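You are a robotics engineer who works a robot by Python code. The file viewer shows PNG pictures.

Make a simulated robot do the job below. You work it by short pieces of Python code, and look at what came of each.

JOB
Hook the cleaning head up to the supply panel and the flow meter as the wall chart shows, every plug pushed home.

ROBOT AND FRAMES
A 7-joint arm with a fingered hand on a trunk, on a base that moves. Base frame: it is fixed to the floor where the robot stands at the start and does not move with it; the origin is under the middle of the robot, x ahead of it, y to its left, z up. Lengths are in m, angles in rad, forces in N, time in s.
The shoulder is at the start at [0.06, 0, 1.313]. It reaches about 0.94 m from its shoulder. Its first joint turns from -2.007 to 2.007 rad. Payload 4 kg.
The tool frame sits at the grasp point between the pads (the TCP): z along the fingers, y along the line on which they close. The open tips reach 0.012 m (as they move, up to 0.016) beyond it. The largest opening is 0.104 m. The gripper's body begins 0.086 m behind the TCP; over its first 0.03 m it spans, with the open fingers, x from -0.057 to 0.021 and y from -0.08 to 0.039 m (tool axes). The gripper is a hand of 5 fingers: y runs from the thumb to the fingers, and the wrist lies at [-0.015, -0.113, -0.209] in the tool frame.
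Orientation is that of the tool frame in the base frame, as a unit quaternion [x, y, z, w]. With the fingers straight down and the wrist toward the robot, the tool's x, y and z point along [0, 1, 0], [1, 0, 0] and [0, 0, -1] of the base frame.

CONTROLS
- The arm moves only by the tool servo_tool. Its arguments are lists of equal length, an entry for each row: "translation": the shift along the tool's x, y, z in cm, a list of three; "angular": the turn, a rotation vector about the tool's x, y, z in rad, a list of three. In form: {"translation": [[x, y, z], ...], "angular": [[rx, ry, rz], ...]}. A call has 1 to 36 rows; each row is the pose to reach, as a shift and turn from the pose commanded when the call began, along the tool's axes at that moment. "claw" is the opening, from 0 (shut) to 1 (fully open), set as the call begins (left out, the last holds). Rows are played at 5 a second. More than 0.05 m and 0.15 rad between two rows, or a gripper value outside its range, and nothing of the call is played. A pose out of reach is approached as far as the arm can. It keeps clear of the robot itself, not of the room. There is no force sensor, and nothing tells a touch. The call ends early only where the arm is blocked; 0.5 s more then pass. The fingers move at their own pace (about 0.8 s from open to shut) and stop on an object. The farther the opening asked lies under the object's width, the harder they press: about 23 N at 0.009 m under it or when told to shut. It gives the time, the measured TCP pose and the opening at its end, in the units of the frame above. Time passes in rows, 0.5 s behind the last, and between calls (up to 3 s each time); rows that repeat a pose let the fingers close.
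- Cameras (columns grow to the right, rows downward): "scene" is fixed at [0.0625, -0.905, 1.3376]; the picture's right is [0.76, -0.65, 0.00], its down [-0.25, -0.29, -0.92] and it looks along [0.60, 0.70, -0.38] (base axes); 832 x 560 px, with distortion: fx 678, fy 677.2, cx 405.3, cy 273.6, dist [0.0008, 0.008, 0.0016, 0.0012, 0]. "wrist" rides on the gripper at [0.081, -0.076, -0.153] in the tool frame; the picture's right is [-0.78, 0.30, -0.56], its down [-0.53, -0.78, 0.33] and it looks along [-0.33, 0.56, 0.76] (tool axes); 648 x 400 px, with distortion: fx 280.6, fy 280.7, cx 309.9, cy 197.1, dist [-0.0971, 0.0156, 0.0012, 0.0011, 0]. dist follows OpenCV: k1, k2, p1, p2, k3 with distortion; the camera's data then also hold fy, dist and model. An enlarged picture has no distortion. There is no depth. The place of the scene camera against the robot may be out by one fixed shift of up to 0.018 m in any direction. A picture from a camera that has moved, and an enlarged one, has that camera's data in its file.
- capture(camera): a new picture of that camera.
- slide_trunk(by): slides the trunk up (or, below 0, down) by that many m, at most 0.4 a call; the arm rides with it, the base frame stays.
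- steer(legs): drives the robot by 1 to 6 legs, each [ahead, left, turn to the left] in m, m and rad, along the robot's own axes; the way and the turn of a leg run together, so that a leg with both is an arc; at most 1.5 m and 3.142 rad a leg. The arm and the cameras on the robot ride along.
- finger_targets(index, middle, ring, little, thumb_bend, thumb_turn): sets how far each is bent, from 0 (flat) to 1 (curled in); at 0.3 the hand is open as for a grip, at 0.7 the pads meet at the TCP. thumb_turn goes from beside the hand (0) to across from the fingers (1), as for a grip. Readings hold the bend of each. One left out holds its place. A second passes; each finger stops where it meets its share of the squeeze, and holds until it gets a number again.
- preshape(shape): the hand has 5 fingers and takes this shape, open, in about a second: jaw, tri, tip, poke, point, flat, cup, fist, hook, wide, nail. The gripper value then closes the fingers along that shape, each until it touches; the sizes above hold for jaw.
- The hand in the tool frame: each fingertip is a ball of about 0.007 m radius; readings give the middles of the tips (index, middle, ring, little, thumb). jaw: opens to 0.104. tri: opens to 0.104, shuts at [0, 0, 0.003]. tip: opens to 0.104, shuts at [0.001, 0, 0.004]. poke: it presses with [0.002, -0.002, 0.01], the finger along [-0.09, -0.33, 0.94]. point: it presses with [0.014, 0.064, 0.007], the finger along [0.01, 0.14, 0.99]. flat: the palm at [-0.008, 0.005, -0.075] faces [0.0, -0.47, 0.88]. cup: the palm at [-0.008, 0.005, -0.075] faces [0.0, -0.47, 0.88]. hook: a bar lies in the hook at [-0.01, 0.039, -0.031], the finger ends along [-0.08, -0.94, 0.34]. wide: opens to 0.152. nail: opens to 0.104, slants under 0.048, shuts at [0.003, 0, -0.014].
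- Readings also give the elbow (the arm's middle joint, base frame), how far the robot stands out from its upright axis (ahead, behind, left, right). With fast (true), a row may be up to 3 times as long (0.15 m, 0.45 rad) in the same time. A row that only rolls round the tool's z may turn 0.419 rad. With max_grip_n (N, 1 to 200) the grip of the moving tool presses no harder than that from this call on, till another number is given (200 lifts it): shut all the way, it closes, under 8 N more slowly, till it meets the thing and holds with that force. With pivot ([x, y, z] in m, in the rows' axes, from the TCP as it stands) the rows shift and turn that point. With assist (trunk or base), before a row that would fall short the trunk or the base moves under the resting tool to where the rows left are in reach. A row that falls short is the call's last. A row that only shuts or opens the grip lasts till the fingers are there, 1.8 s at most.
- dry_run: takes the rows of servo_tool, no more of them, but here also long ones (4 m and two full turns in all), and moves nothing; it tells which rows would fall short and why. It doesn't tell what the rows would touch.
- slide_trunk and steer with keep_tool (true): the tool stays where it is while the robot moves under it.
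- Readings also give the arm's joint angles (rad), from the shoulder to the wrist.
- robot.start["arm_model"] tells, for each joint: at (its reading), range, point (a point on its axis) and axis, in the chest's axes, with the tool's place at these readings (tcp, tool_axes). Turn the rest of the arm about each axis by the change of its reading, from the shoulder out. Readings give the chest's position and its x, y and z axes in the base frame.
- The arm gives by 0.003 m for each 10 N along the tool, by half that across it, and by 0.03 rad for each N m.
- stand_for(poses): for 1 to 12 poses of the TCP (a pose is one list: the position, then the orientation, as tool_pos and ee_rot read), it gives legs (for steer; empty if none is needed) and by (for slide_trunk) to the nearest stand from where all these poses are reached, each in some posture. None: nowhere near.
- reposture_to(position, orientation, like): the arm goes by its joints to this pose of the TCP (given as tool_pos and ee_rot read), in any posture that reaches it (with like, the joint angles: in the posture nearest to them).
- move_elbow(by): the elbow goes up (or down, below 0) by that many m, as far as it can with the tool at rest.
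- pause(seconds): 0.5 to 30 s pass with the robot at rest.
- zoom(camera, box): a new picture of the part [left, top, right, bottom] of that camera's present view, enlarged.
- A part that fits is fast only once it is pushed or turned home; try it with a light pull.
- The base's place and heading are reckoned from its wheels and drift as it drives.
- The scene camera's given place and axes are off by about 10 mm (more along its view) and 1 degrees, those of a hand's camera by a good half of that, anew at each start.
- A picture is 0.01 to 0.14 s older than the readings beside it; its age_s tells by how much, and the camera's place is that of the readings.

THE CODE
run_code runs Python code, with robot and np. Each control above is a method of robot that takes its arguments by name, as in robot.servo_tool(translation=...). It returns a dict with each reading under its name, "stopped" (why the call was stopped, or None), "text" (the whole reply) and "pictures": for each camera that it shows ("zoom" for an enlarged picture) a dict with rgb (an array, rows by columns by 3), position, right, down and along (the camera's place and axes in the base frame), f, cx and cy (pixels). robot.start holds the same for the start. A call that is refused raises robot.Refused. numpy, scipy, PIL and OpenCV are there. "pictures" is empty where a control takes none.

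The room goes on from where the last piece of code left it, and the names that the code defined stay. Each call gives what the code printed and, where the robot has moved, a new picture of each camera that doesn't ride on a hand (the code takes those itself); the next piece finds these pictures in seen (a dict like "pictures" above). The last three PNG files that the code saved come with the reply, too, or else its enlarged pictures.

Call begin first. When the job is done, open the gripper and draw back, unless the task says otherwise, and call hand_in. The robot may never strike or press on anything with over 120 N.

Request:
begin()

```text
The code runs in /workdir/runs/start0.
clock: 0.0
tool_pos: [0.269, -0.3581, 1.1922]
ee_rot: [0.707, 0.707, 0.0, -0.001]
finger_gap: 0.1037
shape: jaw
bend: [0.3, 0.3, 0.3, 0.3, 0.3, 0.97]
fingertips: [[0.0059, 0.0576, 0.0037], [-0.0104, 0.0591, 0.0037], [-0.0277, 0.0589, 0.0], [-0.0434, 0.0573, -0.0183], [0.0, -0.0586, 0.0016]]
joint angles: [1.7, 0.407, 0.456, 1.941, 0.672, 0.759, -1.775]
elbow: [0.042, -0.1343, 1.6349]
trunk travel left (down, up): [-0.893, 0.097]
robot x, y, heading: [0.0015, 0.005, -0.002]
stands out: [0.346, 0.276, 0.276, 0.427]
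chest position: [0.0001, -0.0005, 1.3124]
chest axes: [[1.0, 0.0, -0.0002], [0.0, 1.0, 0.0006], [0.0002, -0.0006, 1.0]]
at 0 s; pictures: scene
```

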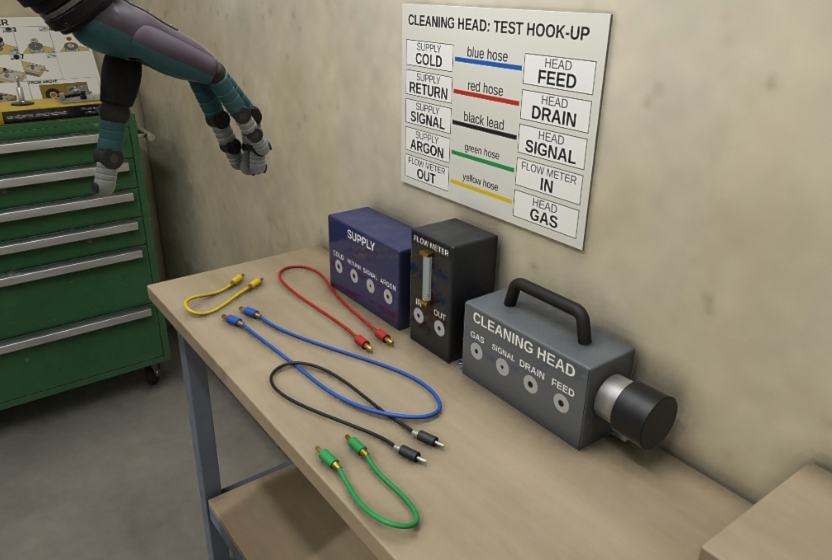

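```python
import json
print({k:v for k,v in robot.start.items() if k not in ('pictures',)})
for k,p in robot.start['pictures'].items():
    print(k,{a:b for a,b in p.items() if a!='rgb'})
r=robot.zoom(camera='scene',box=[390,0,630,260])
r=robot.zoom(camera='scene',box=[310,195,520,375])
r=robot.zoom(camera='scene',box=[440,270,690,460])
```

```text
{'stopped': None, 'text': 'clock: 0.0\ntool_pos: [0.269, -0.3581, 1.1922]\nee_rot: [0.707, 0.707, 0.0, -0.001]\nfinger_gap: 0.1037\nshape: jaw\nbend: [0.3, 0.3, 0.3, 0.3, 0.3, 0.97]\nfingertips: [[0.0059, 0.0576, 0.0037], [-0.0104, 0.0591, 0.0037], [-0.0277, 0.0589, 0.0], [-0.0434, 0.0573, -0.0183], [0.0, -0.0586, 0.0016]]\njoint angles: [1.7, 0.407, 0.456, 1.941, 0.672, 0.759, -1.775]\nelbow: [0.042, -0.1343, 1.6349]\ntrunk travel left (down, up): [-0.893, 0.097]\nrobot x, y, heading: [0.0015, 0.005, -0.002]\nstands out: [0.346, 0.276, 0.276, 0.427]\nchest position: [0.0001, -0.0005, 1.3124]\nchest axes: [[1.0, 0.0, -0.0002], [0.0, 1.0, 0.0006], [0.0002, -0.0006, 1.0]]', 'clock': 0.0, 'tool_pos': [0.269, -0.3581, 1.1922], 'ee_rot': [0.707, 0.707, 0.0, -0.001], 'finger_gap': 0.1037, 'shape': 'jaw', 'bend': [0.3, 0.3, 0.3, 0.3, 0.3, 0.97], 'fingertips': [[0.0059, 0.0576, 0.0037], [-0.0104, 0.0591, 0.0037], [-0.0277, 0.0589, 0.0], [-0.0434, 0.0573, -0.0183], [0.0, -0.0586, 0.0016]], 'joint angles': [1.7, 0.407, 0.456, 1.941, 0.672, 0.759, -1.775], 'elbow': [0.042, -0.1343, 1.6349], 'trunk travel left (down, up)': [-0.893, 0.097], 'robot x, y, heading': [0.0015, 0.005, -0.002], 'stands out': [0.346, 0.276, 0.276, 0.427], 'chest position': [0.0001, -0.0005, 1.3124], 'chest axes': [[1.0, 0.0, -0.0002], [0.0, 1.0, 0.0006], [0.0002, -0.0006, 1.0]], 'arm_model': {'at': [1.70047, 0.40684, 0.45536, 1.94081, 0.67248, 0.75852, -1.77465],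 'range': [[-1.95477, 1.95477], [-0.31416, 2.70526], [-2.56563, 2.56563], [0.03491, 2.6529], [-2.86234, 2.86234], [-2.00713, 2.00713], [-3.00197, 3.00197]], 'point': [[0.0597, 0.0007, -0.0999], [0.0597, 0.0008, 0.0001], [0.0543, -0.0404, 0.0966], [0.0417, -0.1364, 0.3216], [0.0782, -0.2119, 0.2474], [0.1557, -0.3723, 0.0896], [0.1979, -0.3723, 0.0337]], 'axis': [[0.0002, -0.0006, -1.0], [0.9916, -0.1292, 0.0003], [-0.0514, -0.3919, 0.9186], [0.9427, 0.2845, 0.1741], [0.3258, -0.674, -0.6631], [0.7819, -0.2022, 0.5897], [0.6021, -0.0005, -0.7985]], 'slides': [False, False, False, False, False, False, False], 'tcp': [0.2693, -0.3574, -0.1196], 'tool_axes': [[0.0001, 1.0, -0.0005], [1.0, -0.0001, 0.0003], [0.0003, -0.0005, -1.0]]}}
scene {'position': array([ 0.0625, -0.905 ,  1.3376]), 'right': array([ 0.7583, -0.6519,  0.    ]), 'down': array([-0.2509, -0.2918, -0.923 ]), 'along': array([ 0.6017,  0.6999, -0.3849]), 'f': 678.0, 'cx': 405.3, 'cy': 273.6, 'fy': 677.2, 'dist': array([0.0008, 0.008 , 0.0016, 0.0012, 0.    ]), 'model': 'radial', 'age_s': 0.051}
wrist {'position': array([ 0.1929, -0.2773,  1.3443]), 'right': array([ 0.2963, -0.7767,  0.5558]), 'down': array([-0.7767, -0.5346, -0.333 ]), 'along': array([ 0.5557, -0.333 , -0.7617]), 'f': 280.6, 'cx': 309.9, 'cy': 197.1, 'fy': 280.7, 'dist': array([-0.0971,  0.0156,  0.0012,  0.0011,  0.    ]), 'model': 'radial', 'age_s': 0.05}
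at 0 s; pictures: 002_zoom.png, 003_zoom.png, 004_zoom.png
```

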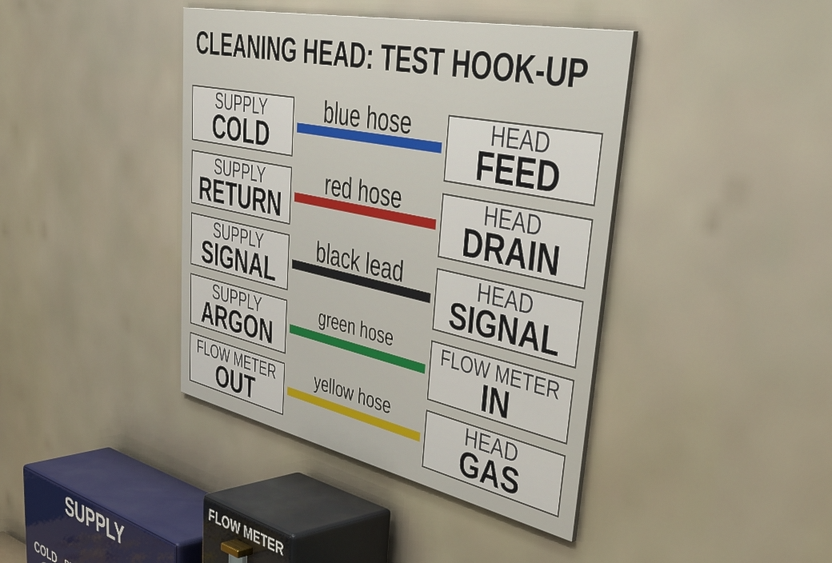

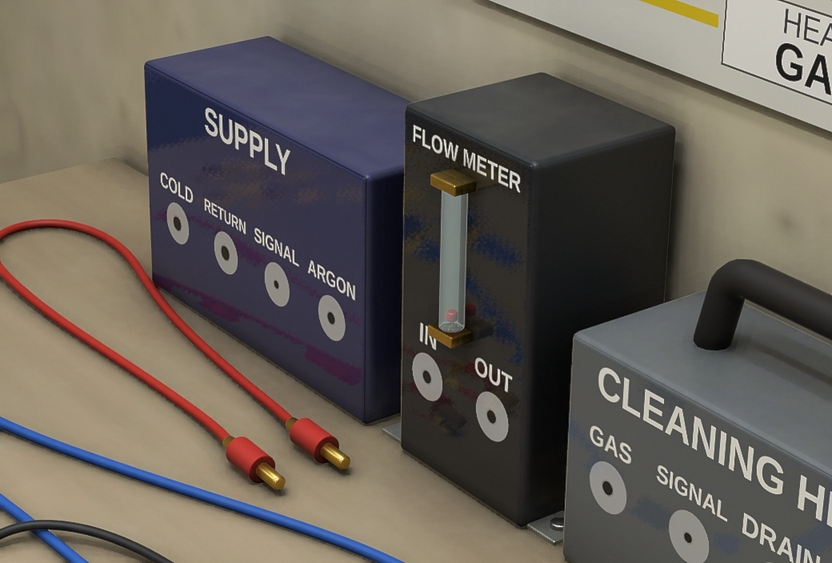

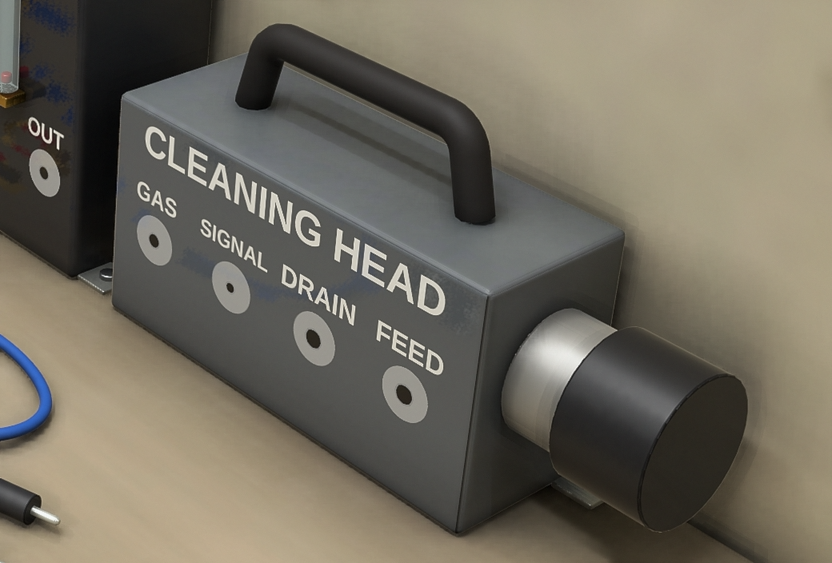

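```python
from PIL import Image
import cv2, time, os
r=robot.zoom(camera='scene',box=[170,250,410,400])
r=robot.zoom(camera='scene',box=[250,350,480,540])
r=robot.capture(camera='wrist')
Image.fromarray(r['pictures']['wrist']['rgb']).save('w.png')
print(os.listdir('.'))
```

```text
['now.json', '.link', '.new', '.mark', 'w.png', '.shown', 'printed.txt', 'pics']
at 0 s; pictures: w.png
```

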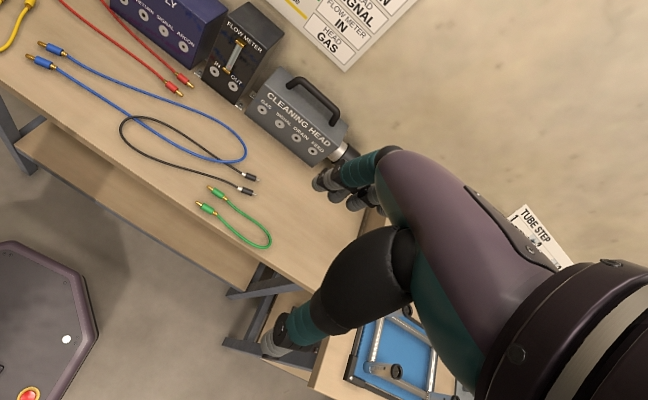

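```python
r=robot.zoom(camera='scene',box=[170,250,410,400])
r=robot.zoom(camera='scene',box=[250,350,480,540])
r=robot.zoom(camera='wrist',box=[0,0,380,260])
print(os.listdir('pics'))
```

```text
['001_scene.png', '007_wrist.png', '004_zoom.png', '008_zoom.png', '000_scene.png', '003_zoom.json', '005_zoom.png', '007_wrist.json', '002_zoom.json', '000_wrist.json', '000_scene.json', '010_zoom.json', '008_zoom.json', '009_zoom.png', '000_wrist.png', '006_zoom.json', '006_zoom.png', '004_zoom.json', '010_zoom.png', '003_zoom.png', '009_zoom.json', '002_zoom.png', '005_zoom.json', '001_scene.json']
at 0 s; pictures: 008_zoom.png, 009_zoom.png, 010_zoom.png
```

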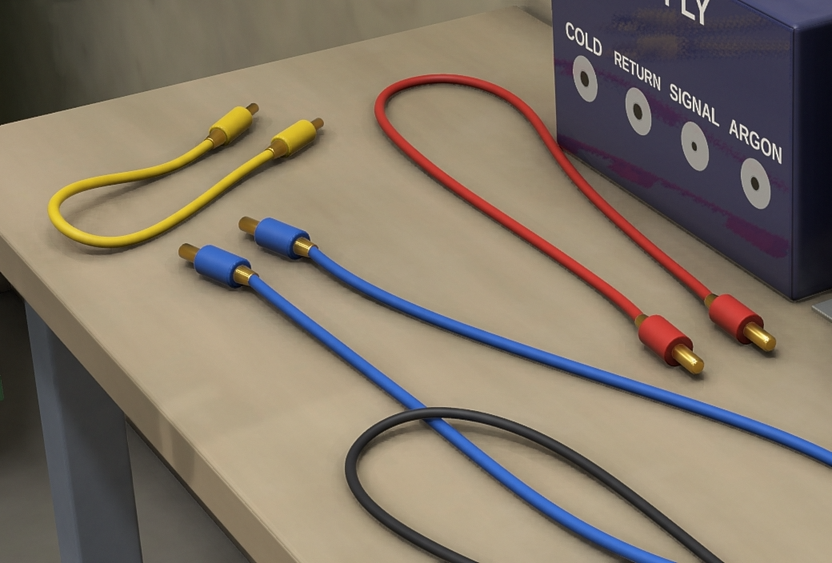

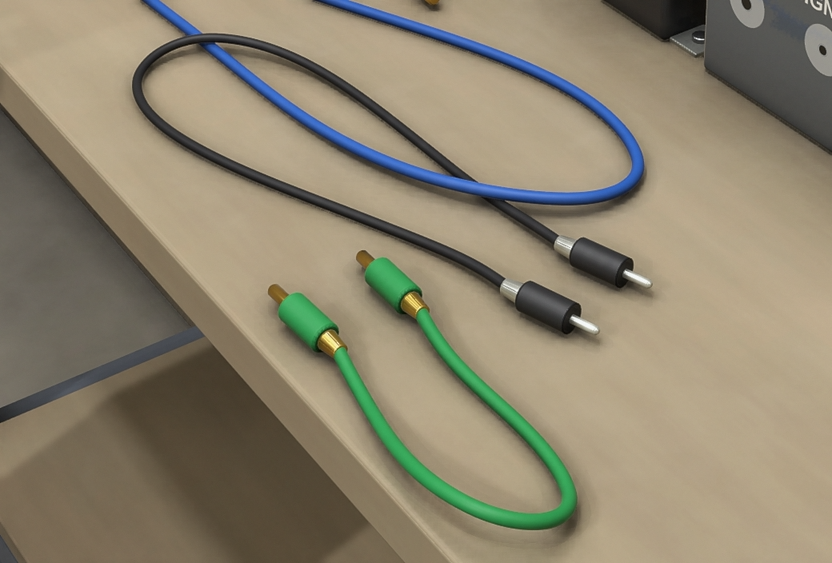

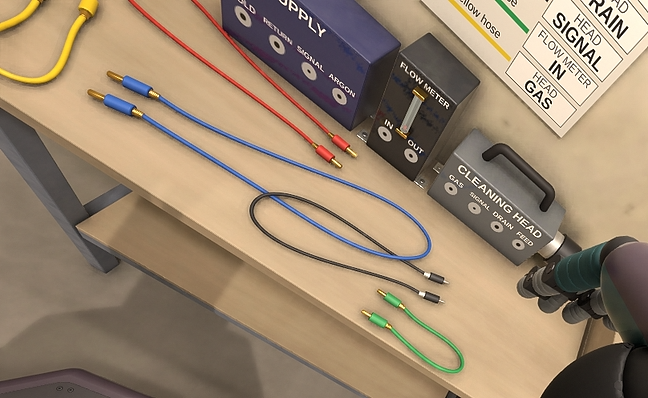

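```python
lib = r'''
import numpy as np, cv2, time, os, json
from PIL import Image, ImageDraw
from scipy.spatial.transform import Rotation as Rot
from scipy.optimize import least_squares
np.set_printoptions(precision=4, suppress=True, linewidth=150)
def camR(p): return np.array([p['right'],p['down'],p['along']],float).T
def camK(p): return np.array([[p['f'],0,p['cx']],[0,p.get('fy',p['f']),p['cy']],[0,0,1]],float)
def camD(p):
    d=p.get('dist',None)
    return np.zeros(5) if d is None else np.array(d,float)
def raycam(p,uv):
    n=cv2.undistortPointsIter(np.array(uv,float).reshape(-1,1,2),camK(p),camD(p),None,None,(cv2.TERM_CRITERIA_COUNT|cv2.TERM_CRITERIA_EPS,50,1e-9)).reshape(-1,2)
    d=np.c_[n,np.ones(len(n))]
    return d/np.linalg.norm(d,axis=1)[:,None]
def ray(p,uv):
    d=(camR(p)@raycam(p,uv).T).T
    d/=np.linalg.norm(d,axis=1)[:,None]
    return np.array(p['position'],float), d[0] if np.ndim(uv)==1 else d
def proj(p,X):
    X=np.array(X,float); one=X.ndim==1
    Xc=(X.reshape(-1,3)-np.array(p['position']))@camR(p)
    uv,_=cv2.projectPoints(Xc,np.zeros(3),np.zeros(3),camK(p),camD(p))
    uv=uv.reshape(-1,2)
    return uv[0] if one else uv
def tri(obs):
    A=np.zeros((3,3));b=np.zeros(3);rs=[]
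    for p,uv in obs:
        o,d=ray(p,uv);M=np.eye(3)-np.outer(d,d);A+=M;b+=M@o;rs.append((o,M))
    X=np.linalg.solve(A,b)
    return X,[float(np.linalg.norm(M@(X-o))) for o,M in rs]
def onplane(p,uv,axis,val):
    o,d=ray(p,uv); t=(val-o[axis])/d[...,axis]
    return o+d*np.asarray(t)[...,None]
'''
open('lib.py','w').write(lib); exec(lib)
S0=robot.start['pictures']['scene'];W0=robot.start['pictures']['wrist']
pts={'FEED':((561,403),(313,151)),'DRAIN':((530,384),(296,138)),'HSIG':((502,367),(279,124)),'GAS':((477,351),(263,109)),'OUT':((439,328),(233,86)),'IN':((418,315),(215,72)),'ARGON':((388,296),(183,47)),'SSIG':((371,286),(163,31)),'RET':((354,276),(143,15)),
'g1':((327,457),(207,209)),'g2':((356,444),(218,193)),'k1':((409,453),(247,191)),'k2':((427,438),(250,177)),'r1':((362,342),(172,87)),'r2':((381,335),(182,78)),'b1':((235,320),(44,62)),'b2':((252,312),(56,50))}
for k,(a,b) in pts.items():
    print(k,*tri([(S0,a),(W0,b)]))
print({a:b for a,b in r['pictures']['zoom'].items() if a!='rgb'})
print(r.keys())
```

```text
FEED [ 0.7028 -0.4649  0.8348] [0.007509466304226107, 0.0075094663042259945]
DRAIN [ 0.7059 -0.4091  0.8344] [0.009256009442461978, 0.009256009442462056]
HSIG [ 0.7103 -0.3537  0.8342] [0.009869464496459764, 0.009869464496459812]
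GAS [ 0.7152 -0.3003  0.8365] [0.009118271758429131, 0.009118271758429075]
OUT [ 0.7186 -0.2121  0.8376] [0.011337555773500065, 0.011337555773500003]
IN [ 0.7181 -0.1616  0.8411] [0.012370394954900025, 0.012370394954900141]
ARGON [ 0.7251 -0.0729  0.8407] [0.014741075711988388, 0.01474107571198823]
SSIG [ 0.7306 -0.0173  0.8393] [0.01527799893476202, 0.01527799893476204]
RET [0.7318 0.0356 0.8415] [0.015425652530812732, 0.01542565253081288]
g1 [ 0.4306 -0.3165  0.7996] [0.00874934021414351, 0.008749340214143525]
g2 [ 0.4743 -0.3186  0.7987] [0.008627568471148216, 0.008627568471148345]
k1 [ 0.5192 -0.3713  0.7929] [0.008134998602773853, 0.008134998602774017]
k2 [ 0.5572 -0.3623  0.7914] [0.009304490053475783, 0.009304490053475625]
r1 [ 0.6427 -0.1065  0.7963] [0.01232314774524152, 0.012323147745241611]
r2 [ 0.6829 -0.107   0.7953] [0.012325139566921849, 0.012325139566921899]
b1 [0.5081 0.0795 0.8117] [0.013798887627489296, 0.013798887627488956]
b2 [0.5446 0.0865 0.812 ] [0.014200664993505533, 0.014200664993505306]
{'position': array([ 0.1929, -0.2773,  1.3443]), 'right': array([ 0.2963, -0.7767,  0.5558]), 'down': array([-0.7767, -0.5346, -0.333 ]), 'along': array([ 0.5557, -0.333 , -0.7617]), 'f': 368.7, 'cx': 514.6, 'cy': 304.7, 'age_s': 0.05}
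dict_keys(['stopped', 'text', '1.31 times; it has an f, cx and cy of its own', 'pictures'])
at 0 s; pictures: none, as the robot has not moved
```

```python
lib2 = r'''
ST={}
def upd(r):
    if 'tool_pos' in r:
        ST['r']={k:v for k,v in r.items() if k!='pictures'}
        ST['p']=np.array(r['tool_pos'],float); ST['R']=Rot.from_quat(r['ee_rot']).as_matrix()
    if r.get('stopped'): print('STOPPED:',r['stopped'])
    return r
def gR(psi,th=0,phi=0):
    """tool orientation: plug direction yaw psi, lean back th, roll phi about plug axis (deg)"""
    R0=np.array([[1,0,0],[0,-1,0],[0,0,-1]],float).T
    return Rot.from_euler('z',psi,degrees=True).as_matrix()@Rot.from_euler('x',phi,degrees=True).as_matrix()@Rot.from_euler('y',-th,degrees=True).as_matrix()@R0
def rows_for(way,p0,R0,ds=0.03,da=0.12):
    T=[];A=[];pp,RR=p0,R0
    for p,R in way:
        p=np.array(p,float)
        rv=Rot.from_matrix(RR.T@R).as_rotvec()
        n=max(1,int(np.ceil(np.linalg.norm(p-pp)/ds-1e-9)),int(np.ceil(np.linalg.norm(rv)/da-1e-9)))
        for i in range(1,n+1):
            T.append(pp+(p-pp)*i/n);A.append(RR@Rot.from_rotvec(rv*i/n).as_matrix())
        pp,RR=p,R
    return T,A
def rel(T,A,p0,R0):
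    return [list(map(float,R0.T@(t-p0)*100)) for t in T],[list(map(float,Rot.from_matrix(R0.T@a).as_rotvec())) for a in A]
def dry(way):
    p0,R0=ST['p'],ST['R']
    t,a=rel([np.array(w[0],float) for w in way],[w[1] for w in way],p0,R0)
    return robot.dry_run(translation=t,angular=a)
def show():
    r=ST['r'];print('p',ST['p'],'gap',r['finger_gap'],'q',r['joint angles'],'elbow',r['elbow'])
'''
open('lib2.py','w').write(lib2); exec(lib2)
upd(robot.start)
for sh in ['tri','nail','tip']:
    r=upd(robot.preshape(shape=sh)); print(sh,r['bend'],r['fingertips'],r['finger_gap'])
    r=upd(robot.servo_tool(translation=[[0,0,0]]*3,angular=[[0,0,0]]*3,claw=0.2)); print(sh,r['bend'],r['fingertips'],r['finger_gap'], r['tool_pos'], r['ee_rot'])
    z=robot.zoom(camera='scene',box=[40,0,340,220])
print(r['text'])
```

```text
tri [0.31, 0.3, 0.92, 0.92, 0.3, 0.97] [[0.0079, 0.0579, 0.003], [-0.0098, 0.0588, 0.0041], [-0.0246, -0.0079, -0.0498], [-0.0364, -0.0083, -0.0563], [0.0, -0.0586, 0.0016]] 0.1022
tri [0.62, 0.62, 0.95, 0.96, 0.62, 1.0] [[0.0091, 0.0171, 0.0034], [-0.0098, 0.0175, 0.0043], [-0.0245, -0.0068, -0.0555], [-0.0361, -0.008, -0.062], [-0.0004, -0.019, 0.0034]] 0.0194 [0.2694, -0.3581, 1.1924] [0.707, 0.707, 0.001, -0.001]
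nail [0.3, 0.92, 0.95, 0.96, 0.35, 0.98] [[0.0008, 0.0579, 0.0027], [-0.0091, -0.0038, -0.0456], [-0.0245, -0.0068, -0.0555], [-0.0361, -0.008, -0.062], [0.0001, -0.0576, 0.0017]] 0.0973
nail [0.72, 0.93, 0.95, 0.96, 0.5, 1.0] [[0.0026, 0.0176, -0.0144], [-0.0085, -0.0039, -0.0466], [-0.0245, -0.0068, -0.0555], [-0.0375, -0.0081, -0.0611], [0.0018, -0.0179, -0.0157]] 0.0209 [0.2696, -0.3586, 1.1923] [0.707, 0.707, 0.001, -0.001]
tip [0.33, 0.93, 0.95, 0.96, 0.32, 0.97] [[0.0004, 0.0558, 0.0032], [-0.0085, -0.0039, -0.0466], [-0.0245, -0.0068, -0.0555], [-0.0375, -0.0081, -0.0611], [0.0005, -0.0567, 0.0021]] 0.0946
tip [0.62, 0.93, 0.95, 0.96, 0.64, 1.0] [[0.0008, 0.0167, 0.0036], [-0.0089, -0.0031, -0.0471], [-0.0251, -0.007, -0.0563], [-0.0359, -0.0089, -0.0624], [0.0002, -0.0165, 0.0035]] 0.0191 [0.2696, -0.3586, 1.1923] [0.707, 0.707, 0.001, -0.001]
clock: 9.9
tool_pos: [0.2696, -0.3586, 1.1923]
ee_rot: [0.707, 0.707, 0.001, -0.001]
finger_gap: 0.0191
shape: tip
bend: [0.62, 0.93, 0.95, 0.96, 0.64, 1.0]
fingertips: [[0.0008, 0.0167, 0.0036], [-0.0089, -0.0031, -0.0471], [-0.0251, -0.007, -0.0563], [-0.0359, -0.0089, -0.0624], [0.0002, -0.0165, 0.0035]]
joint angles: [1.702, 0.405, 0.456, 1.943, 0.674, 0.759, -1.775]
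elbow: [0.0436, -0.1378, 1.6362]
joints allow a turn about the tool's z of: [0.873, -2.793]
trunk travel left (down, up): [-0.893, 0.097]
robot x, y, heading: [0.0015, 0.005, -0.002]
stands out: [0.313, 0.276, 0.276, 0.426]
chest position: [0.0001, -0.0005, 1.3124]
chest axes: [[1.0, 0.0, -0.0002], [0.0, 1.0, 0.0006], [0.0002, -0.0006, 1.0]]
at 10 s; pictures: scene, 013_zoom.png, 016_zoom.png, 019_zoom.png
```

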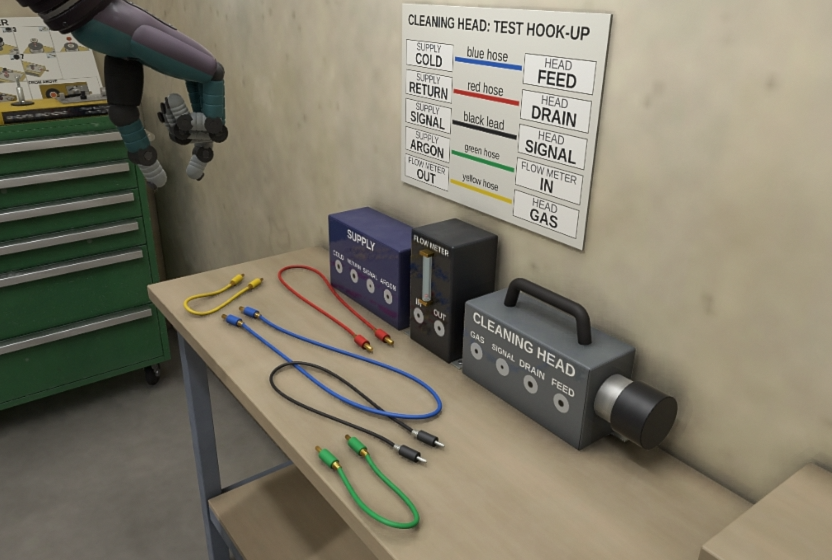

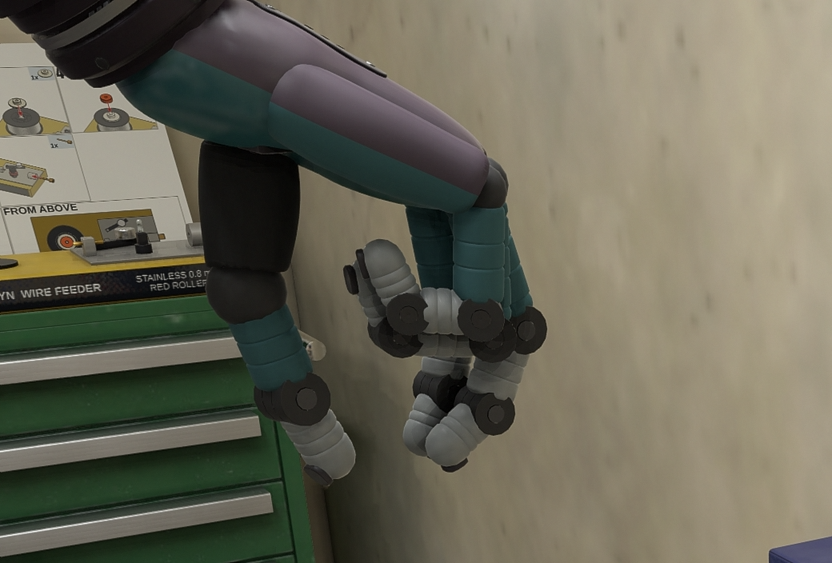

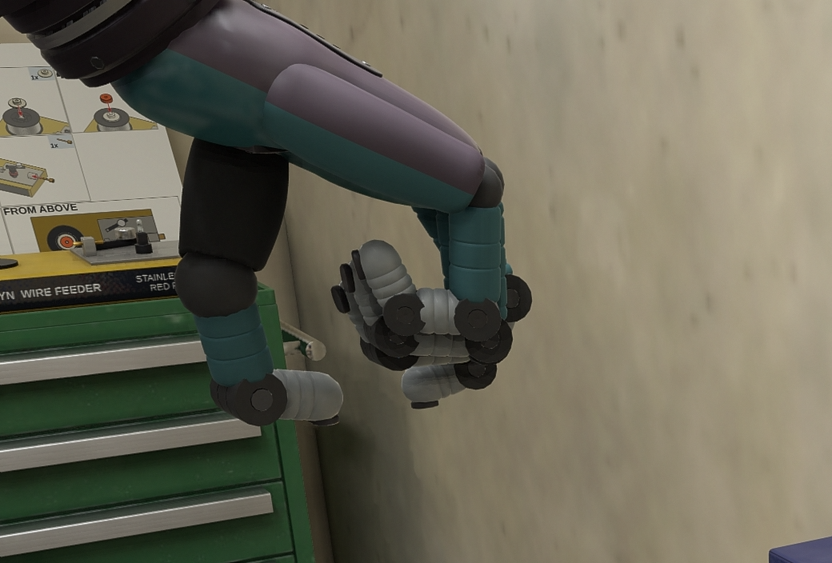

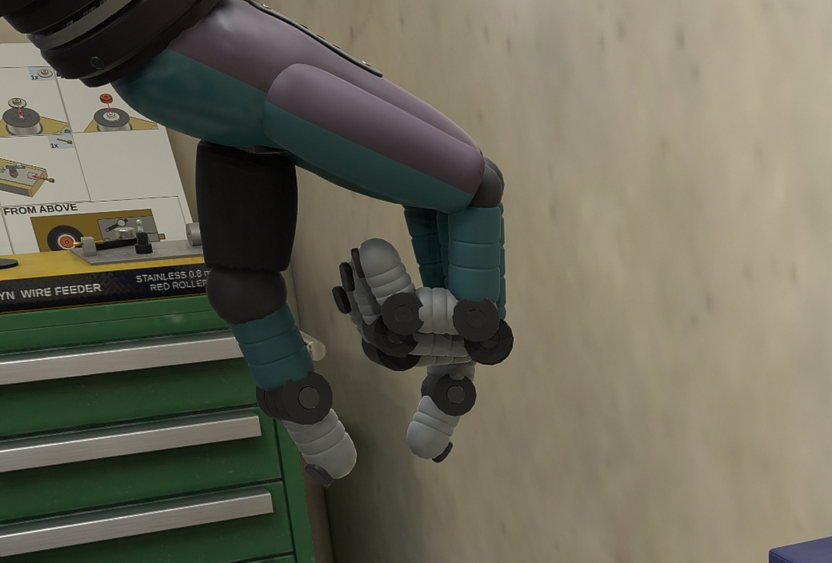

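```python
lib3 = r'''
def go(way,claw=None,ds=0.03,da=0.12,hold=0,grip=None,quiet=False,**kw):
    if isinstance(way,tuple): way=[way]
    T,A=rows_for(way,ST['p'],ST['R'],ds,da)
    T+= [T[-1]]*hold; A+=[A[-1]]*hold
    p0,R0=ST['p'],ST['R']
    r=None
    while T:
        t,a=rel(T[:36],A[:36],p0,R0)
        k=dict(kw)
        if claw is not None: k['claw']=float(claw); claw=None
        if grip is not None: k['max_grip_n']=grip
        r=upd(robot.servo_tool(translation=t,angular=a,**k))
        if r.get('stopped'): break
        p0,R0=T[:36][-1],A[:36][-1]
        T,A=T[36:],A[36:]
    p,R=way[-1]
    e=np.array(p)-ST['p']; er=Rot.from_matrix(R@ST['R'].T).as_rotvec()
    if not quiet or r.get('stopped') or np.linalg.norm(e)>0.004: print('at',ST['p'],'err mm',np.round(e*1000,1),'rot deg',np.round(np.degrees(er),2),'gap',r['finger_gap'])
    return r
def shift(d,n=None,ds=0.004,hold=0,**kw):
    """relative move in base axes from the commanded pose"""
    d=np.array(d,float); n=n or max(1,int(np.ceil(np.linalg.norm(d)/ds)))
    t=[list(map(float,ST['R'].T@d*100*i/n)) for i in range(1,n+1)]; t+= [t[-1]]*hold
    p0=ST['p'].copy()
    r=upd(robot.servo_tool(translation=t,angular=[[0,0,0]]*len(t),**kw))
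    print('shift',np.round(d*1000,1),'moved',np.round((ST['p']-p0)*1000,1),'at',ST['p'],'gap',r['finger_gap'])
    return r
def claw(c,n=5,grip=None):
    k={} if grip is None else {'max_grip_n':grip}
    r=upd(robot.servo_tool(translation=[[0,0,0]]*n,angular=[[0,0,0]]*n,claw=float(c),**k))
    print('gap',r['finger_gap'],'tips',[r['fingertips'][i] for i in (0,1,4)],'p',ST['p'])
    return r
def cap(cam='wrist',save=None):
    p=robot.capture(camera=cam)['pictures'][cam]
    p['tp']=ST['p'].copy();p['tR']=ST['R'].copy();p['cam']=cam
    if save: Image.fromarray(p['rgb']).save(save)
    return p
def zoom(cam,box,save=None):
    p=robot.zoom(camera=cam,box=[int(round(b)) for b in box])['pictures']['zoom']
    p['tp']=ST['p'].copy();p['tR']=ST['R'].copy();p['cam']=cam
    if save: Image.fromarray(p['rgb']).save(save)
    return p
'''
open('lib3.py','w').write(lib3); exec(lib3)
for name,p,R in [('insFEED',(0.68,-0.465,0.84),gR(0,20)),('insCOLD',(0.70,0.09,0.84),gR(0,20)),('green',(0.45,-0.32,0.8),gR(90,20)),('black',(0.53,-0.37,0.8),gR(-90,20)),('red',(0.66,-0.1,0.8),gR(-90,20)),('yellow',(0.55,0.2,0.8),gR(10,20))]:
    print(name,dry([((0.5,-0.3,1.0),gR(45)),((0.5,-0.3,1.0),gR(0)),(p,R)])['text'])
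```

```text
insFEED every row is in reach
fingertips at the last pose, as now bent (base frame): [[0.682, -0.482, 0.838], [0.655, -0.462, 0.882], [0.637, -0.458, 0.885], [0.625, -0.457, 0.887], [0.681, -0.448, 0.838]]
insCOLD every row is in reach
fingertips at the last pose, as now bent (base frame): [[0.702, 0.073, 0.836], [0.675, 0.093, 0.88], [0.657, 0.097, 0.883], [0.645, 0.098, 0.885], [0.701, 0.107, 0.836]]
green every row is in reach
fingertips at the last pose, as now bent (base frame): [[0.467, -0.318, 0.797], [0.447, -0.345, 0.842], [0.443, -0.363, 0.845], [0.442, -0.375, 0.847], [0.433, -0.32, 0.798]]
black would fall short: row 3 (row 3: the arm is stretched; short by 0.021 m and 0.157 rad; the last pose is in reach with the trunk moved by -0.1 m; with assist the robot looks for a place from which the rows are in reach)
fingertips at the last pose, as now bent (base frame): [[0.513, -0.373, 0.797], [0.533, -0.346, 0.842], [0.537, -0.328, 0.845], [0.538, -0.315, 0.846], [0.547, -0.372, 0.798]]
red would fall short: row 3 (row 3: joint 4 at its end (1 is at the shoulder); short by 0.083 m and 0.419 rad; no clear posture reaches the last pose from here; it does with the base 0.1 m ahead and 0.0 to the left and the trunk moved by -0.15; with assist the robot looks for a place from which the rows are in reach)
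fingertips at the last pose, as now bent (base frame): [[0.643, -0.103, 0.797], [0.663, -0.076, 0.841], [0.667, -0.058, 0.844], [0.668, -0.045, 0.846], [0.677, -0.102, 0.797]]
yellow every row is in reach
fingertips at the last pose, as now bent (base frame): [[0.555, 0.183, 0.796], [0.525, 0.198, 0.84], [0.507, 0.199, 0.843], [0.494, 0.198, 0.845], [0.548, 0.216, 0.796]]
at 10 s; pictures: scene
```

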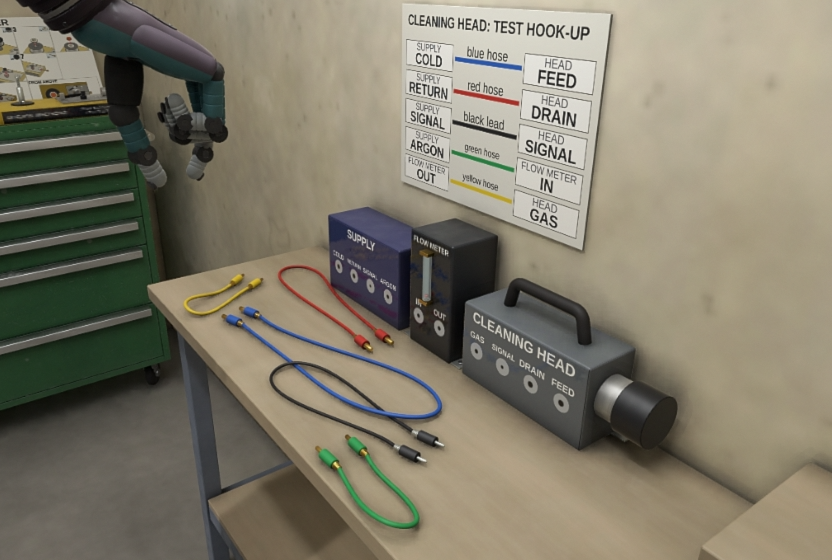

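```python
r=upd(robot.slide_trunk(by=-0.1))
go(((0.50,-0.40,1.0),gR(90)),claw=0.2); show()
w=cap('wrist','w.png')
z=zoom('scene',[500,355,560,415],'z1.png')
print(z['rgb'].shape,z['f'],z['cx'],z['cy'])
z=zoom('scene',[470,320,610,414],'z2.png')
print(z['rgb'].shape,z['f'],z['cx'],z['cy'])
```

```text
at [ 0.5021 -0.4009  0.9996] err mm [-2.1  0.9  0.4] rot deg [-0.16 -0.16 -0.  ] gap 0.0213
p [ 0.5021 -0.4009  0.9996] gap 0.0213 q [1.122, 0.892, 0.337, 1.433, 0.538, 0.515, -1.384] elbow [0.1795, -0.2442, 1.4339]
(563, 832, 3) 6362.5 -752.3 -763.1
(563, 832, 3) 4033.8 -384.2 -273.7
at 14 s; pictures: scene, w.png, z1.png, z2.png
```

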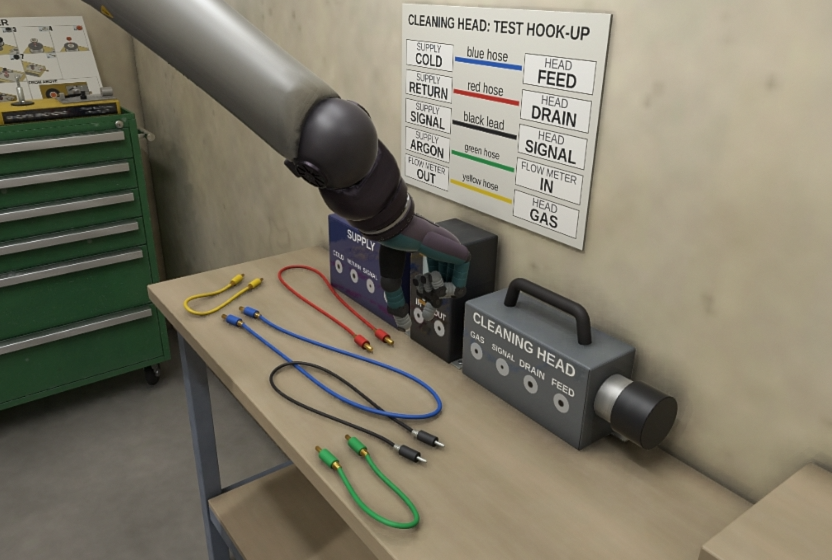

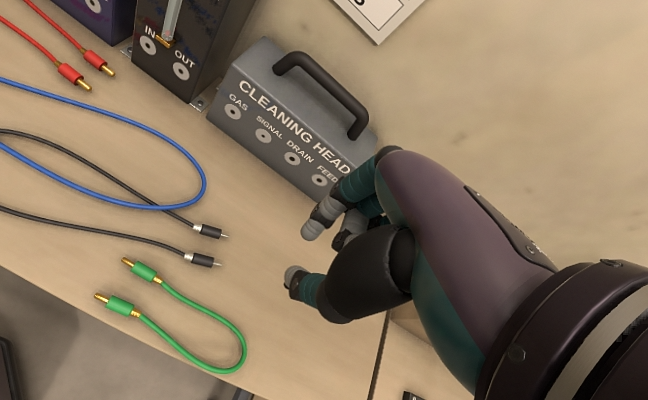

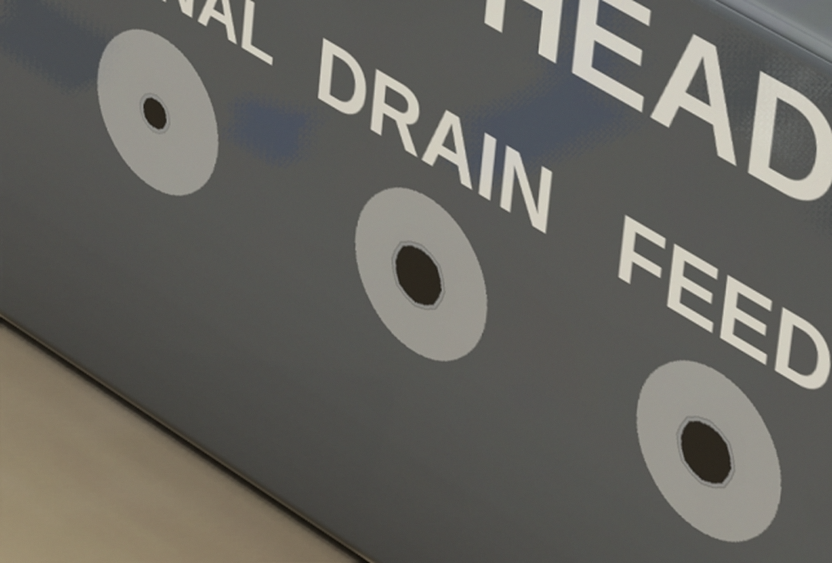

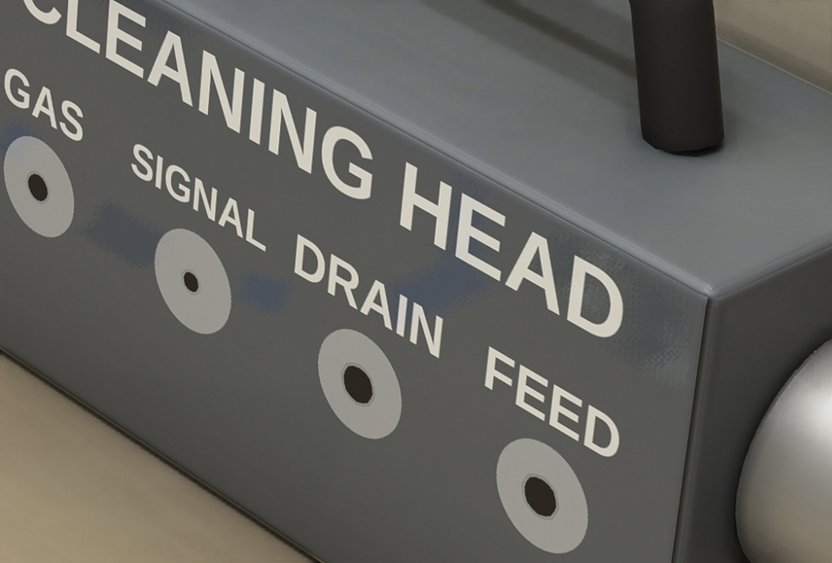

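```python
lib4 = r'''
def find_rings(img,dmin=15,dmax=400):
    g=cv2.GaussianBlur(img.astype(np.float32).min(axis=2),(0,0),1.0)
    out=[]
    for t in range(60,190,6):
        m=(g>t).astype(np.uint8)
        cs,h=cv2.findContours(m,cv2.RETR_CCOMP,cv2.CHAIN_APPROX_NONE)
        if h is None: continue
        h=h[0]
        for i,c in enumerate(cs):
            if h[i][3]!=-1 or h[i][2]==-1 or len(c)<40: continue
            e=cv2.fitEllipse(c);(cx,cy),(a,b),an=e
            if not(dmin<max(a,b)<dmax): continue
            P=c[:,0,:]-[cx,cy];ca,sa=np.cos(np.radians(an)),np.sin(np.radians(an))
            u=(P[:,0]*ca+P[:,1]*sa)/(a/2);v=(-P[:,0]*sa+P[:,1]*ca)/(b/2)
            res=np.std(np.hypot(u,v))*min(a,b)/2
            if res>0.9: continue
            ch=[cs[j] for j in range(len(cs)) if h[j][3]==i]
            k=max(ch,key=cv2.contourArea);ar=cv2.contourArea(k)/cv2.contourArea(c)
            if not(0.02<ar<0.24): continue
            M=cv2.moments(k);hc=np.array([M['m10'],M['m01']])/M['m00']
            if np.linalg.norm(hc-[cx,cy])>0.08*max(a,b): continue
            out.append((hc,np.array([cx,cy]),max(a,b),ar,t))
    res=[]
    while out:
        g0=[o for o in out if np.linalg.norm(o[1]-out[0][1])<8]; out=[o for o in out if np.linalg.norm(o[1]-out[0][1])>=8]
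        if len(g0)>=2: res.append(dict(hole=np.median([o[0] for o in g0],axis=0),ring=np.median([o[1] for o in g0],axis=0),d=np.median([o[2] for o in g0]),ar=np.median([o[3] for o in g0]),n=len(g0)))
    return res
SIZE={'wrist':(648,400),'scene':(832,560)}
def zbox(cam,uv,mag=6):
    W,H=SIZE[cam];w,h=W/mag,H/mag
    u=min(max(uv[0],w/2),W-w/2);v=min(max(uv[1],h/2),H-h/2)
    return [u-w/2,v-h/2,u+w/2,v+h/2]
OBS=[];VIEWS=[]
def observe(cam,names=None,fix=lambda p:p,tol=0.022,mag=6):
    full=cap(cam);W,H=SIZE[cam]
    vid=len(VIEWS);VIEWS.append({k:v for k,v in full.items() if k!='rgb'});VIEWS[-1]['q']=ST['r']['joint angles']
    got={}
    for n in (names or SK):
        if n in got: continue
        ff=fix(full)
        if (SK[n]-ff['position'])@ff['along']<0.05: continue
        uv=proj(ff,SK[n])
        if not(12<uv[0]<W-12 and 12<uv[1]<H-12): continue
        z=zoom(cam,zbox(cam,uv,mag))
        for rg in find_rings(z['rgb']):
            o,d=ray(fix(z),rg['hole'])
            ds={m:np.linalg.norm(np.cross(SK[m]-o,d)) for m in SK}
            m=min(ds,key=ds.get)
            if ds[m]<tol and m not in got:
                got[m]=round(ds[m]*1000,1)
                OBS.append(dict(v=vid,cam=cam,n=m,d=raycam(z,rg['hole'])[0],dr=raycam(z,rg['ring'])[0],size=rg['d']/z['f'],ar=rg['ar']))
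    print(cam,vid,got)
    return full
'''
open('lib4.py','w').write(lib4); exec(lib4)
SK={'FEED':[0.7028,-0.4649,0.8348],'DRAIN':[0.7059,-0.4091,0.8344],'HSIG':[0.7103,-0.3537,0.8342],'GAS':[0.7152,-0.3003,0.8365],'OUT':[0.7186,-0.2121,0.8376],'IN':[0.7181,-0.1616,0.8411],'ARGON':[0.7251,-0.0729,0.8407],'SSIG':[0.7306,-0.0173,0.8393],'RET':[0.7318,0.0356,0.8415],'COLD':[0.734,0.09,0.842]}
SK={k:np.array(v) for k,v in SK.items()}
t0=time.time()
w=observe('wrist'); s=observe('scene'); print(time.time()-t0)
```

```text
wrist 0 {'FEED': np.float64(9.4), 'DRAIN': np.float64(9.1), 'HSIG': np.float64(9.9), 'GAS': np.float64(12.8), 'OUT': np.float64(12.3), 'IN': np.float64(12.1)}
scene 1 {'FEED': np.float64(7.2), 'DRAIN': np.float64(9.1), 'HSIG': np.float64(10.0), 'GAS': np.float64(8.4), 'OUT': np.float64(11.2), 'SSIG': np.float64(14.4), 'RET': np.float64(15.5), 'COLD': np.float64(17.3)}
8.220300912857056
at 14 s; pictures: 041_zoom.png, 042_zoom.png, 043_zoom.png
```

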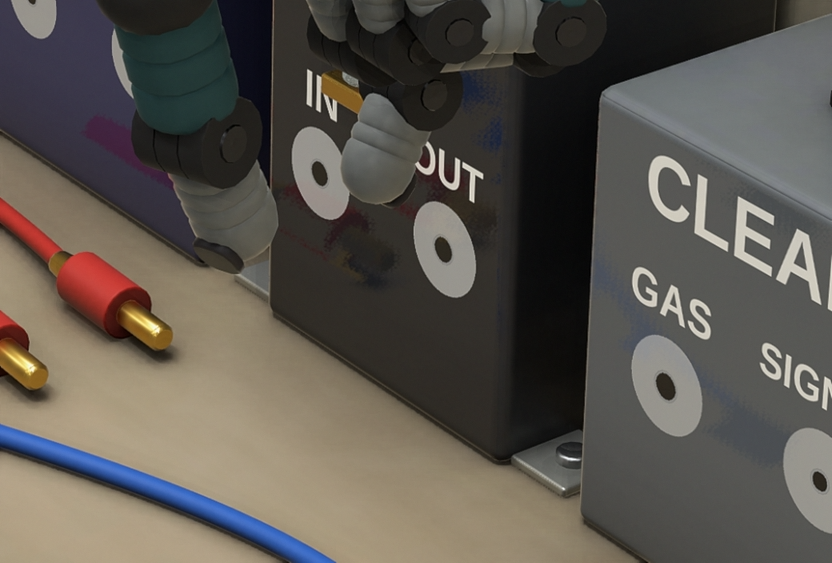

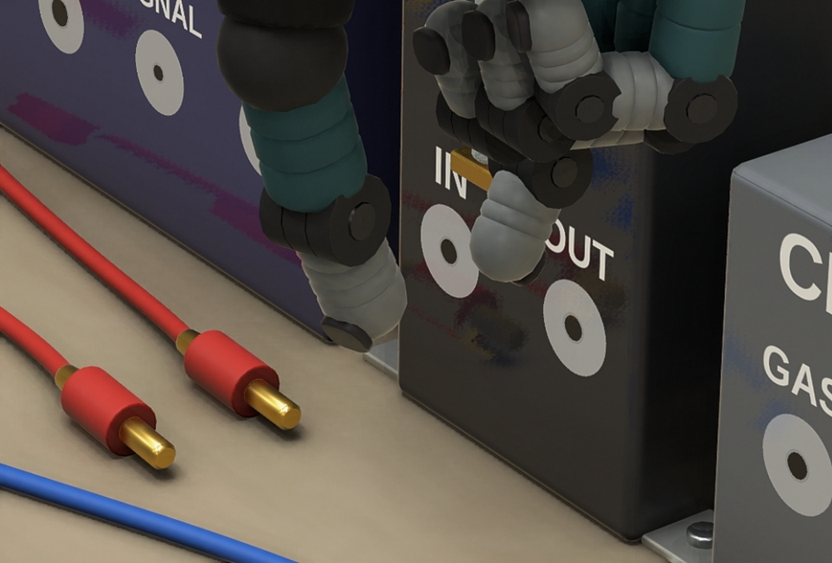

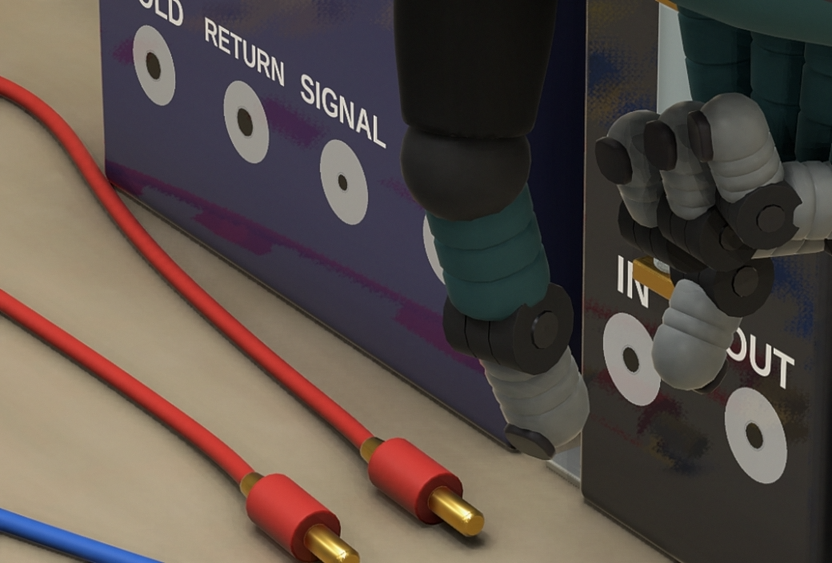

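```python
poses=[((0.55,-0.50,0.93),gR(110)),((0.52,-0.42,0.93),gR(110,0,-30)),((0.58,-0.30,0.93),gR(100)),((0.50,-0.2,0.93),gR(100,0,-30)),((0.58,-0.10,0.93),gR(110)),((0.55,0.02,0.95),gR(90,0,-20))]
for p in poses:
    r=go(p)
    if r.get('stopped'): break
    robot.pause(seconds=0.5); upd(robot.pause(seconds=0.5))
    w=observe('wrist')
show()
w=cap('wrist','w.png')
```

```text
at [ 0.5464 -0.4994  0.9299] err mm [ 3.6 -0.6  0.1] rot deg [ 0.16  0.03 -0.11] gap 0.0213
wrist 2 {'FEED': np.float64(9.9), 'DRAIN': np.float64(9.7), 'HSIG': np.float64(10.5), 'GAS': np.float64(13.5)}
at [ 0.521  -0.4217  0.9322] err mm [-1.   1.7 -2.2] rot deg [-0.02 -0.16  0.35] gap 0.0213
wrist 3 {'FEED': np.float64(7.8), 'DRAIN': np.float64(7.6), 'GAS': np.float64(11.2), 'HSIG': np.float64(8.2), 'OUT': np.float64(11.6), 'IN': np.float64(13.0), 'ARGON': np.float64(13.8), 'SSIG': np.float64(13.9), 'RET': np.float64(15.2), 'COLD': np.float64(15.5)}
at [ 0.5806 -0.3009  0.9289] err mm [-0.6  0.9  1.1] rot deg [ 0.06  0.25 -0.14] gap 0.0213
wrist 4 {'GAS': np.float64(11.4), 'OUT': np.float64(10.9), 'IN': np.float64(11.1), 'ARGON': np.float64(12.0)}
at [ 0.5005 -0.1984  0.9303] err mm [-0.5 -1.6 -0.3] rot deg [ 0.07 -0.05  0.36] gap 0.0213
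wrist 5 {'OUT': np.float64(10.2), 'IN': np.float64(12.6), 'ARGON': np.float64(13.0), 'SSIG': np.float64(13.0), 'RET': np.float64(14.3), 'COLD': np.float64(14.4)}
at [ 0.5791 -0.0975  0.9341] err mm [ 0.9 -2.5 -4.1] rot deg [-0.19  0.13 -0.11] gap 0.0213
wrist 6 {'ARGON': np.float64(9.7), 'SSIG': np.float64(10.2), 'RET': np.float64(10.6), 'COLD': np.float64(10.3)}
at [0.5529 0.0197 0.9483] err mm [-2.9  0.3  1.7] rot deg [ 0.16 -0.3   0.03] gap 0.0213
wrist 7 {'SSIG': np.float64(10.2), 'COLD': np.float64(11.2), 'RET': np.float64(11.4)}
p [0.5529 0.0197 0.9479] gap 0.0213 q [1.012, 1.513, 1.183, 2.161, 0.307, -1.051, -1.475] elbow [0.2451, -0.2955, 1.2299]
at 31 s; pictures: scene, w.png
```

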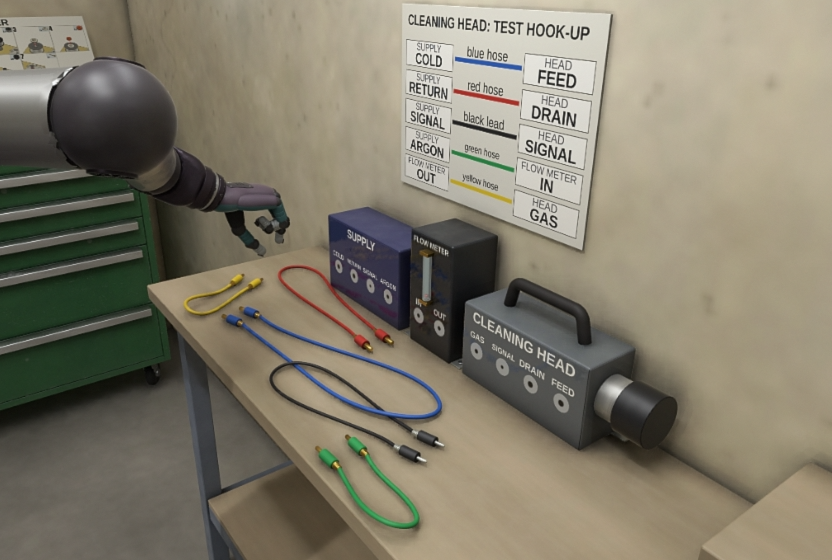

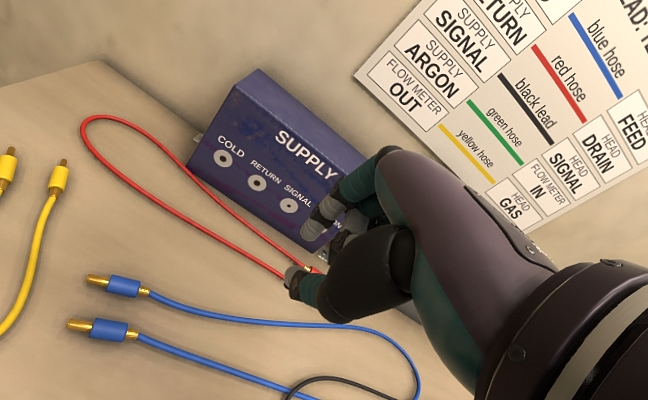

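```python
poses=[((0.57,0.08,0.93),gR(50,20)),((0.60,0.03,0.93),gR(20,35)),((0.60,-0.10,0.92),gR(10,40)),((0.58,-0.22,0.92),gR(30,35)),((0.60,-0.40,0.92),gR(10,40)),((0.58,-0.45,0.92),gR(60,20))]
for i,p in enumerate(poses):
    r=go(p)
    if r.get('stopped'): break
    upd(robot.pause(seconds=1))
    w=observe('wrist'); show()
    if i in (2,4): Image.fromarray(w['rgb']).save(f'w{i}.png')
    if i==4: s=observe('scene')
```

```text
at [0.568  0.0798 0.9265] err mm [2.  0.2 3.5] rot deg [ 0.03  0.35 -0.06] gap 0.0213
wrist 8 {'HSIG': np.float64(4.3), 'DRAIN': np.float64(3.5), 'FEED': np.float64(3.8), 'OUT': np.float64(7.7), 'GAS': np.float64(7.4), 'IN': np.float64(12.0), 'SSIG': np.float64(10.5), 'ARGON': np.float64(11.2), 'RET': np.float64(12.0), 'COLD': np.float64(11.4)}
p [0.5677 0.0795 0.9272] gap 0.0213 q [0.782, 1.751, 1.412, 1.984, 0.611, -1.466, -1.035] elbow [0.3043, -0.2444, 1.1451]
at [0.6023 0.0305 0.931 ] err mm [-2.3 -0.5 -1. ] rot deg [-0.1  -0.43  0.27] gap 0.0213
wrist 9 {'HSIG': np.float64(4.1), 'DRAIN': np.float64(3.9), 'FEED': np.float64(4.4), 'GAS': np.float64(7.4), 'IN': np.float64(12.5), 'OUT': np.float64(7.8), 'ARGON': np.float64(10.9), 'SSIG': np.float64(9.8), 'RET': np.float64(10.7), 'COLD': np.float64(9.5)}
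p [0.6024 0.0305 0.9311] gap 0.0213 q [0.761, 1.88, 1.442, 1.908, 0.393, -1.691, -0.585] elbow [0.3012, -0.2306, 1.1008]
at [ 0.5988 -0.0991  0.9221] err mm [ 1.2 -0.9 -2.1] rot deg [-0.02  0.18 -0.39] gap 0.0213
wrist 10 {'DRAIN': np.float64(3.8), 'FEED': np.float64(4.4), 'GAS': np.float64(7.1), 'HSIG': np.float64(4.0), 'OUT': np.float64(6.7), 'IN': np.float64(9.7), 'ARGON': np.float64(7.8), 'SSIG': np.float64(7.4), 'RET': np.float64(7.0)}
p [ 0.5989 -0.099   0.9223] gap 0.0213 q [1.065, 1.901, 1.363, 1.93, 0.274, -1.552, -0.55] elbow [0.22, -0.2897, 1.0973]
at [ 0.5805 -0.222   0.9166] err mm [-0.5  2.   3.4] rot deg [-0.23 -0.03  0.29] gap 0.0213
wrist 11 {'DRAIN': np.float64(5.0), 'FEED': np.float64(5.4), 'GAS': np.float64(8.9), 'HSIG': np.float64(5.7), 'OUT': np.float64(8.2), 'IN': np.float64(9.0), 'ARGON': np.float64(8.6), 'SSIG': np.float64(9.4)}
p [ 0.5806 -0.2221  0.9166] gap 0.0213 q [1.44, 1.703, 1.276, 1.869, 0.513, -0.895, -1.004] elbow [0.1052, -0.345, 1.163]
at [ 0.5994 -0.4015  0.9211] err mm [ 0.6  1.5 -1.1] rot deg [-0.09  0.03 -0.16] gap 0.0213
wrist 12 {'FEED': np.float64(6.3), 'DRAIN': np.float64(5.6), 'HSIG': np.float64(6.0), 'GAS': np.float64(8.8)}
p [ 0.5995 -0.4015  0.921 ] gap 0.0213 q [1.464, 1.714, 1.339, 1.52, 0.559, -0.805, -0.958] elbow [0.095, -0.3432, 1.155]
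scene 13 {'FEED': np.float64(7.2), 'DRAIN': np.float64(9.1), 'HSIG': np.float64(10.0)}
at [ 0.5804 -0.4496  0.9186] err mm [-0.4 -0.4  1.4] rot deg [-0.09 -0.08 -0.13] gap 0.0213
wrist 14 {'FEED': np.float64(9.7), 'DRAIN': np.float64(9.2), 'HSIG': np.float64(10.0), 'GAS': np.float64(12.9), 'OUT': np.float64(11.8)}
p [ 0.5807 -0.4501  0.9184] gap 0.0213 q [1.405, 1.66, 1.398, 1.035, 1.859, -0.689, -3.016] elbow [0.1171, -0.344, 1.1776]
at 49 s; pictures: scene, w2.png, w4.png
```

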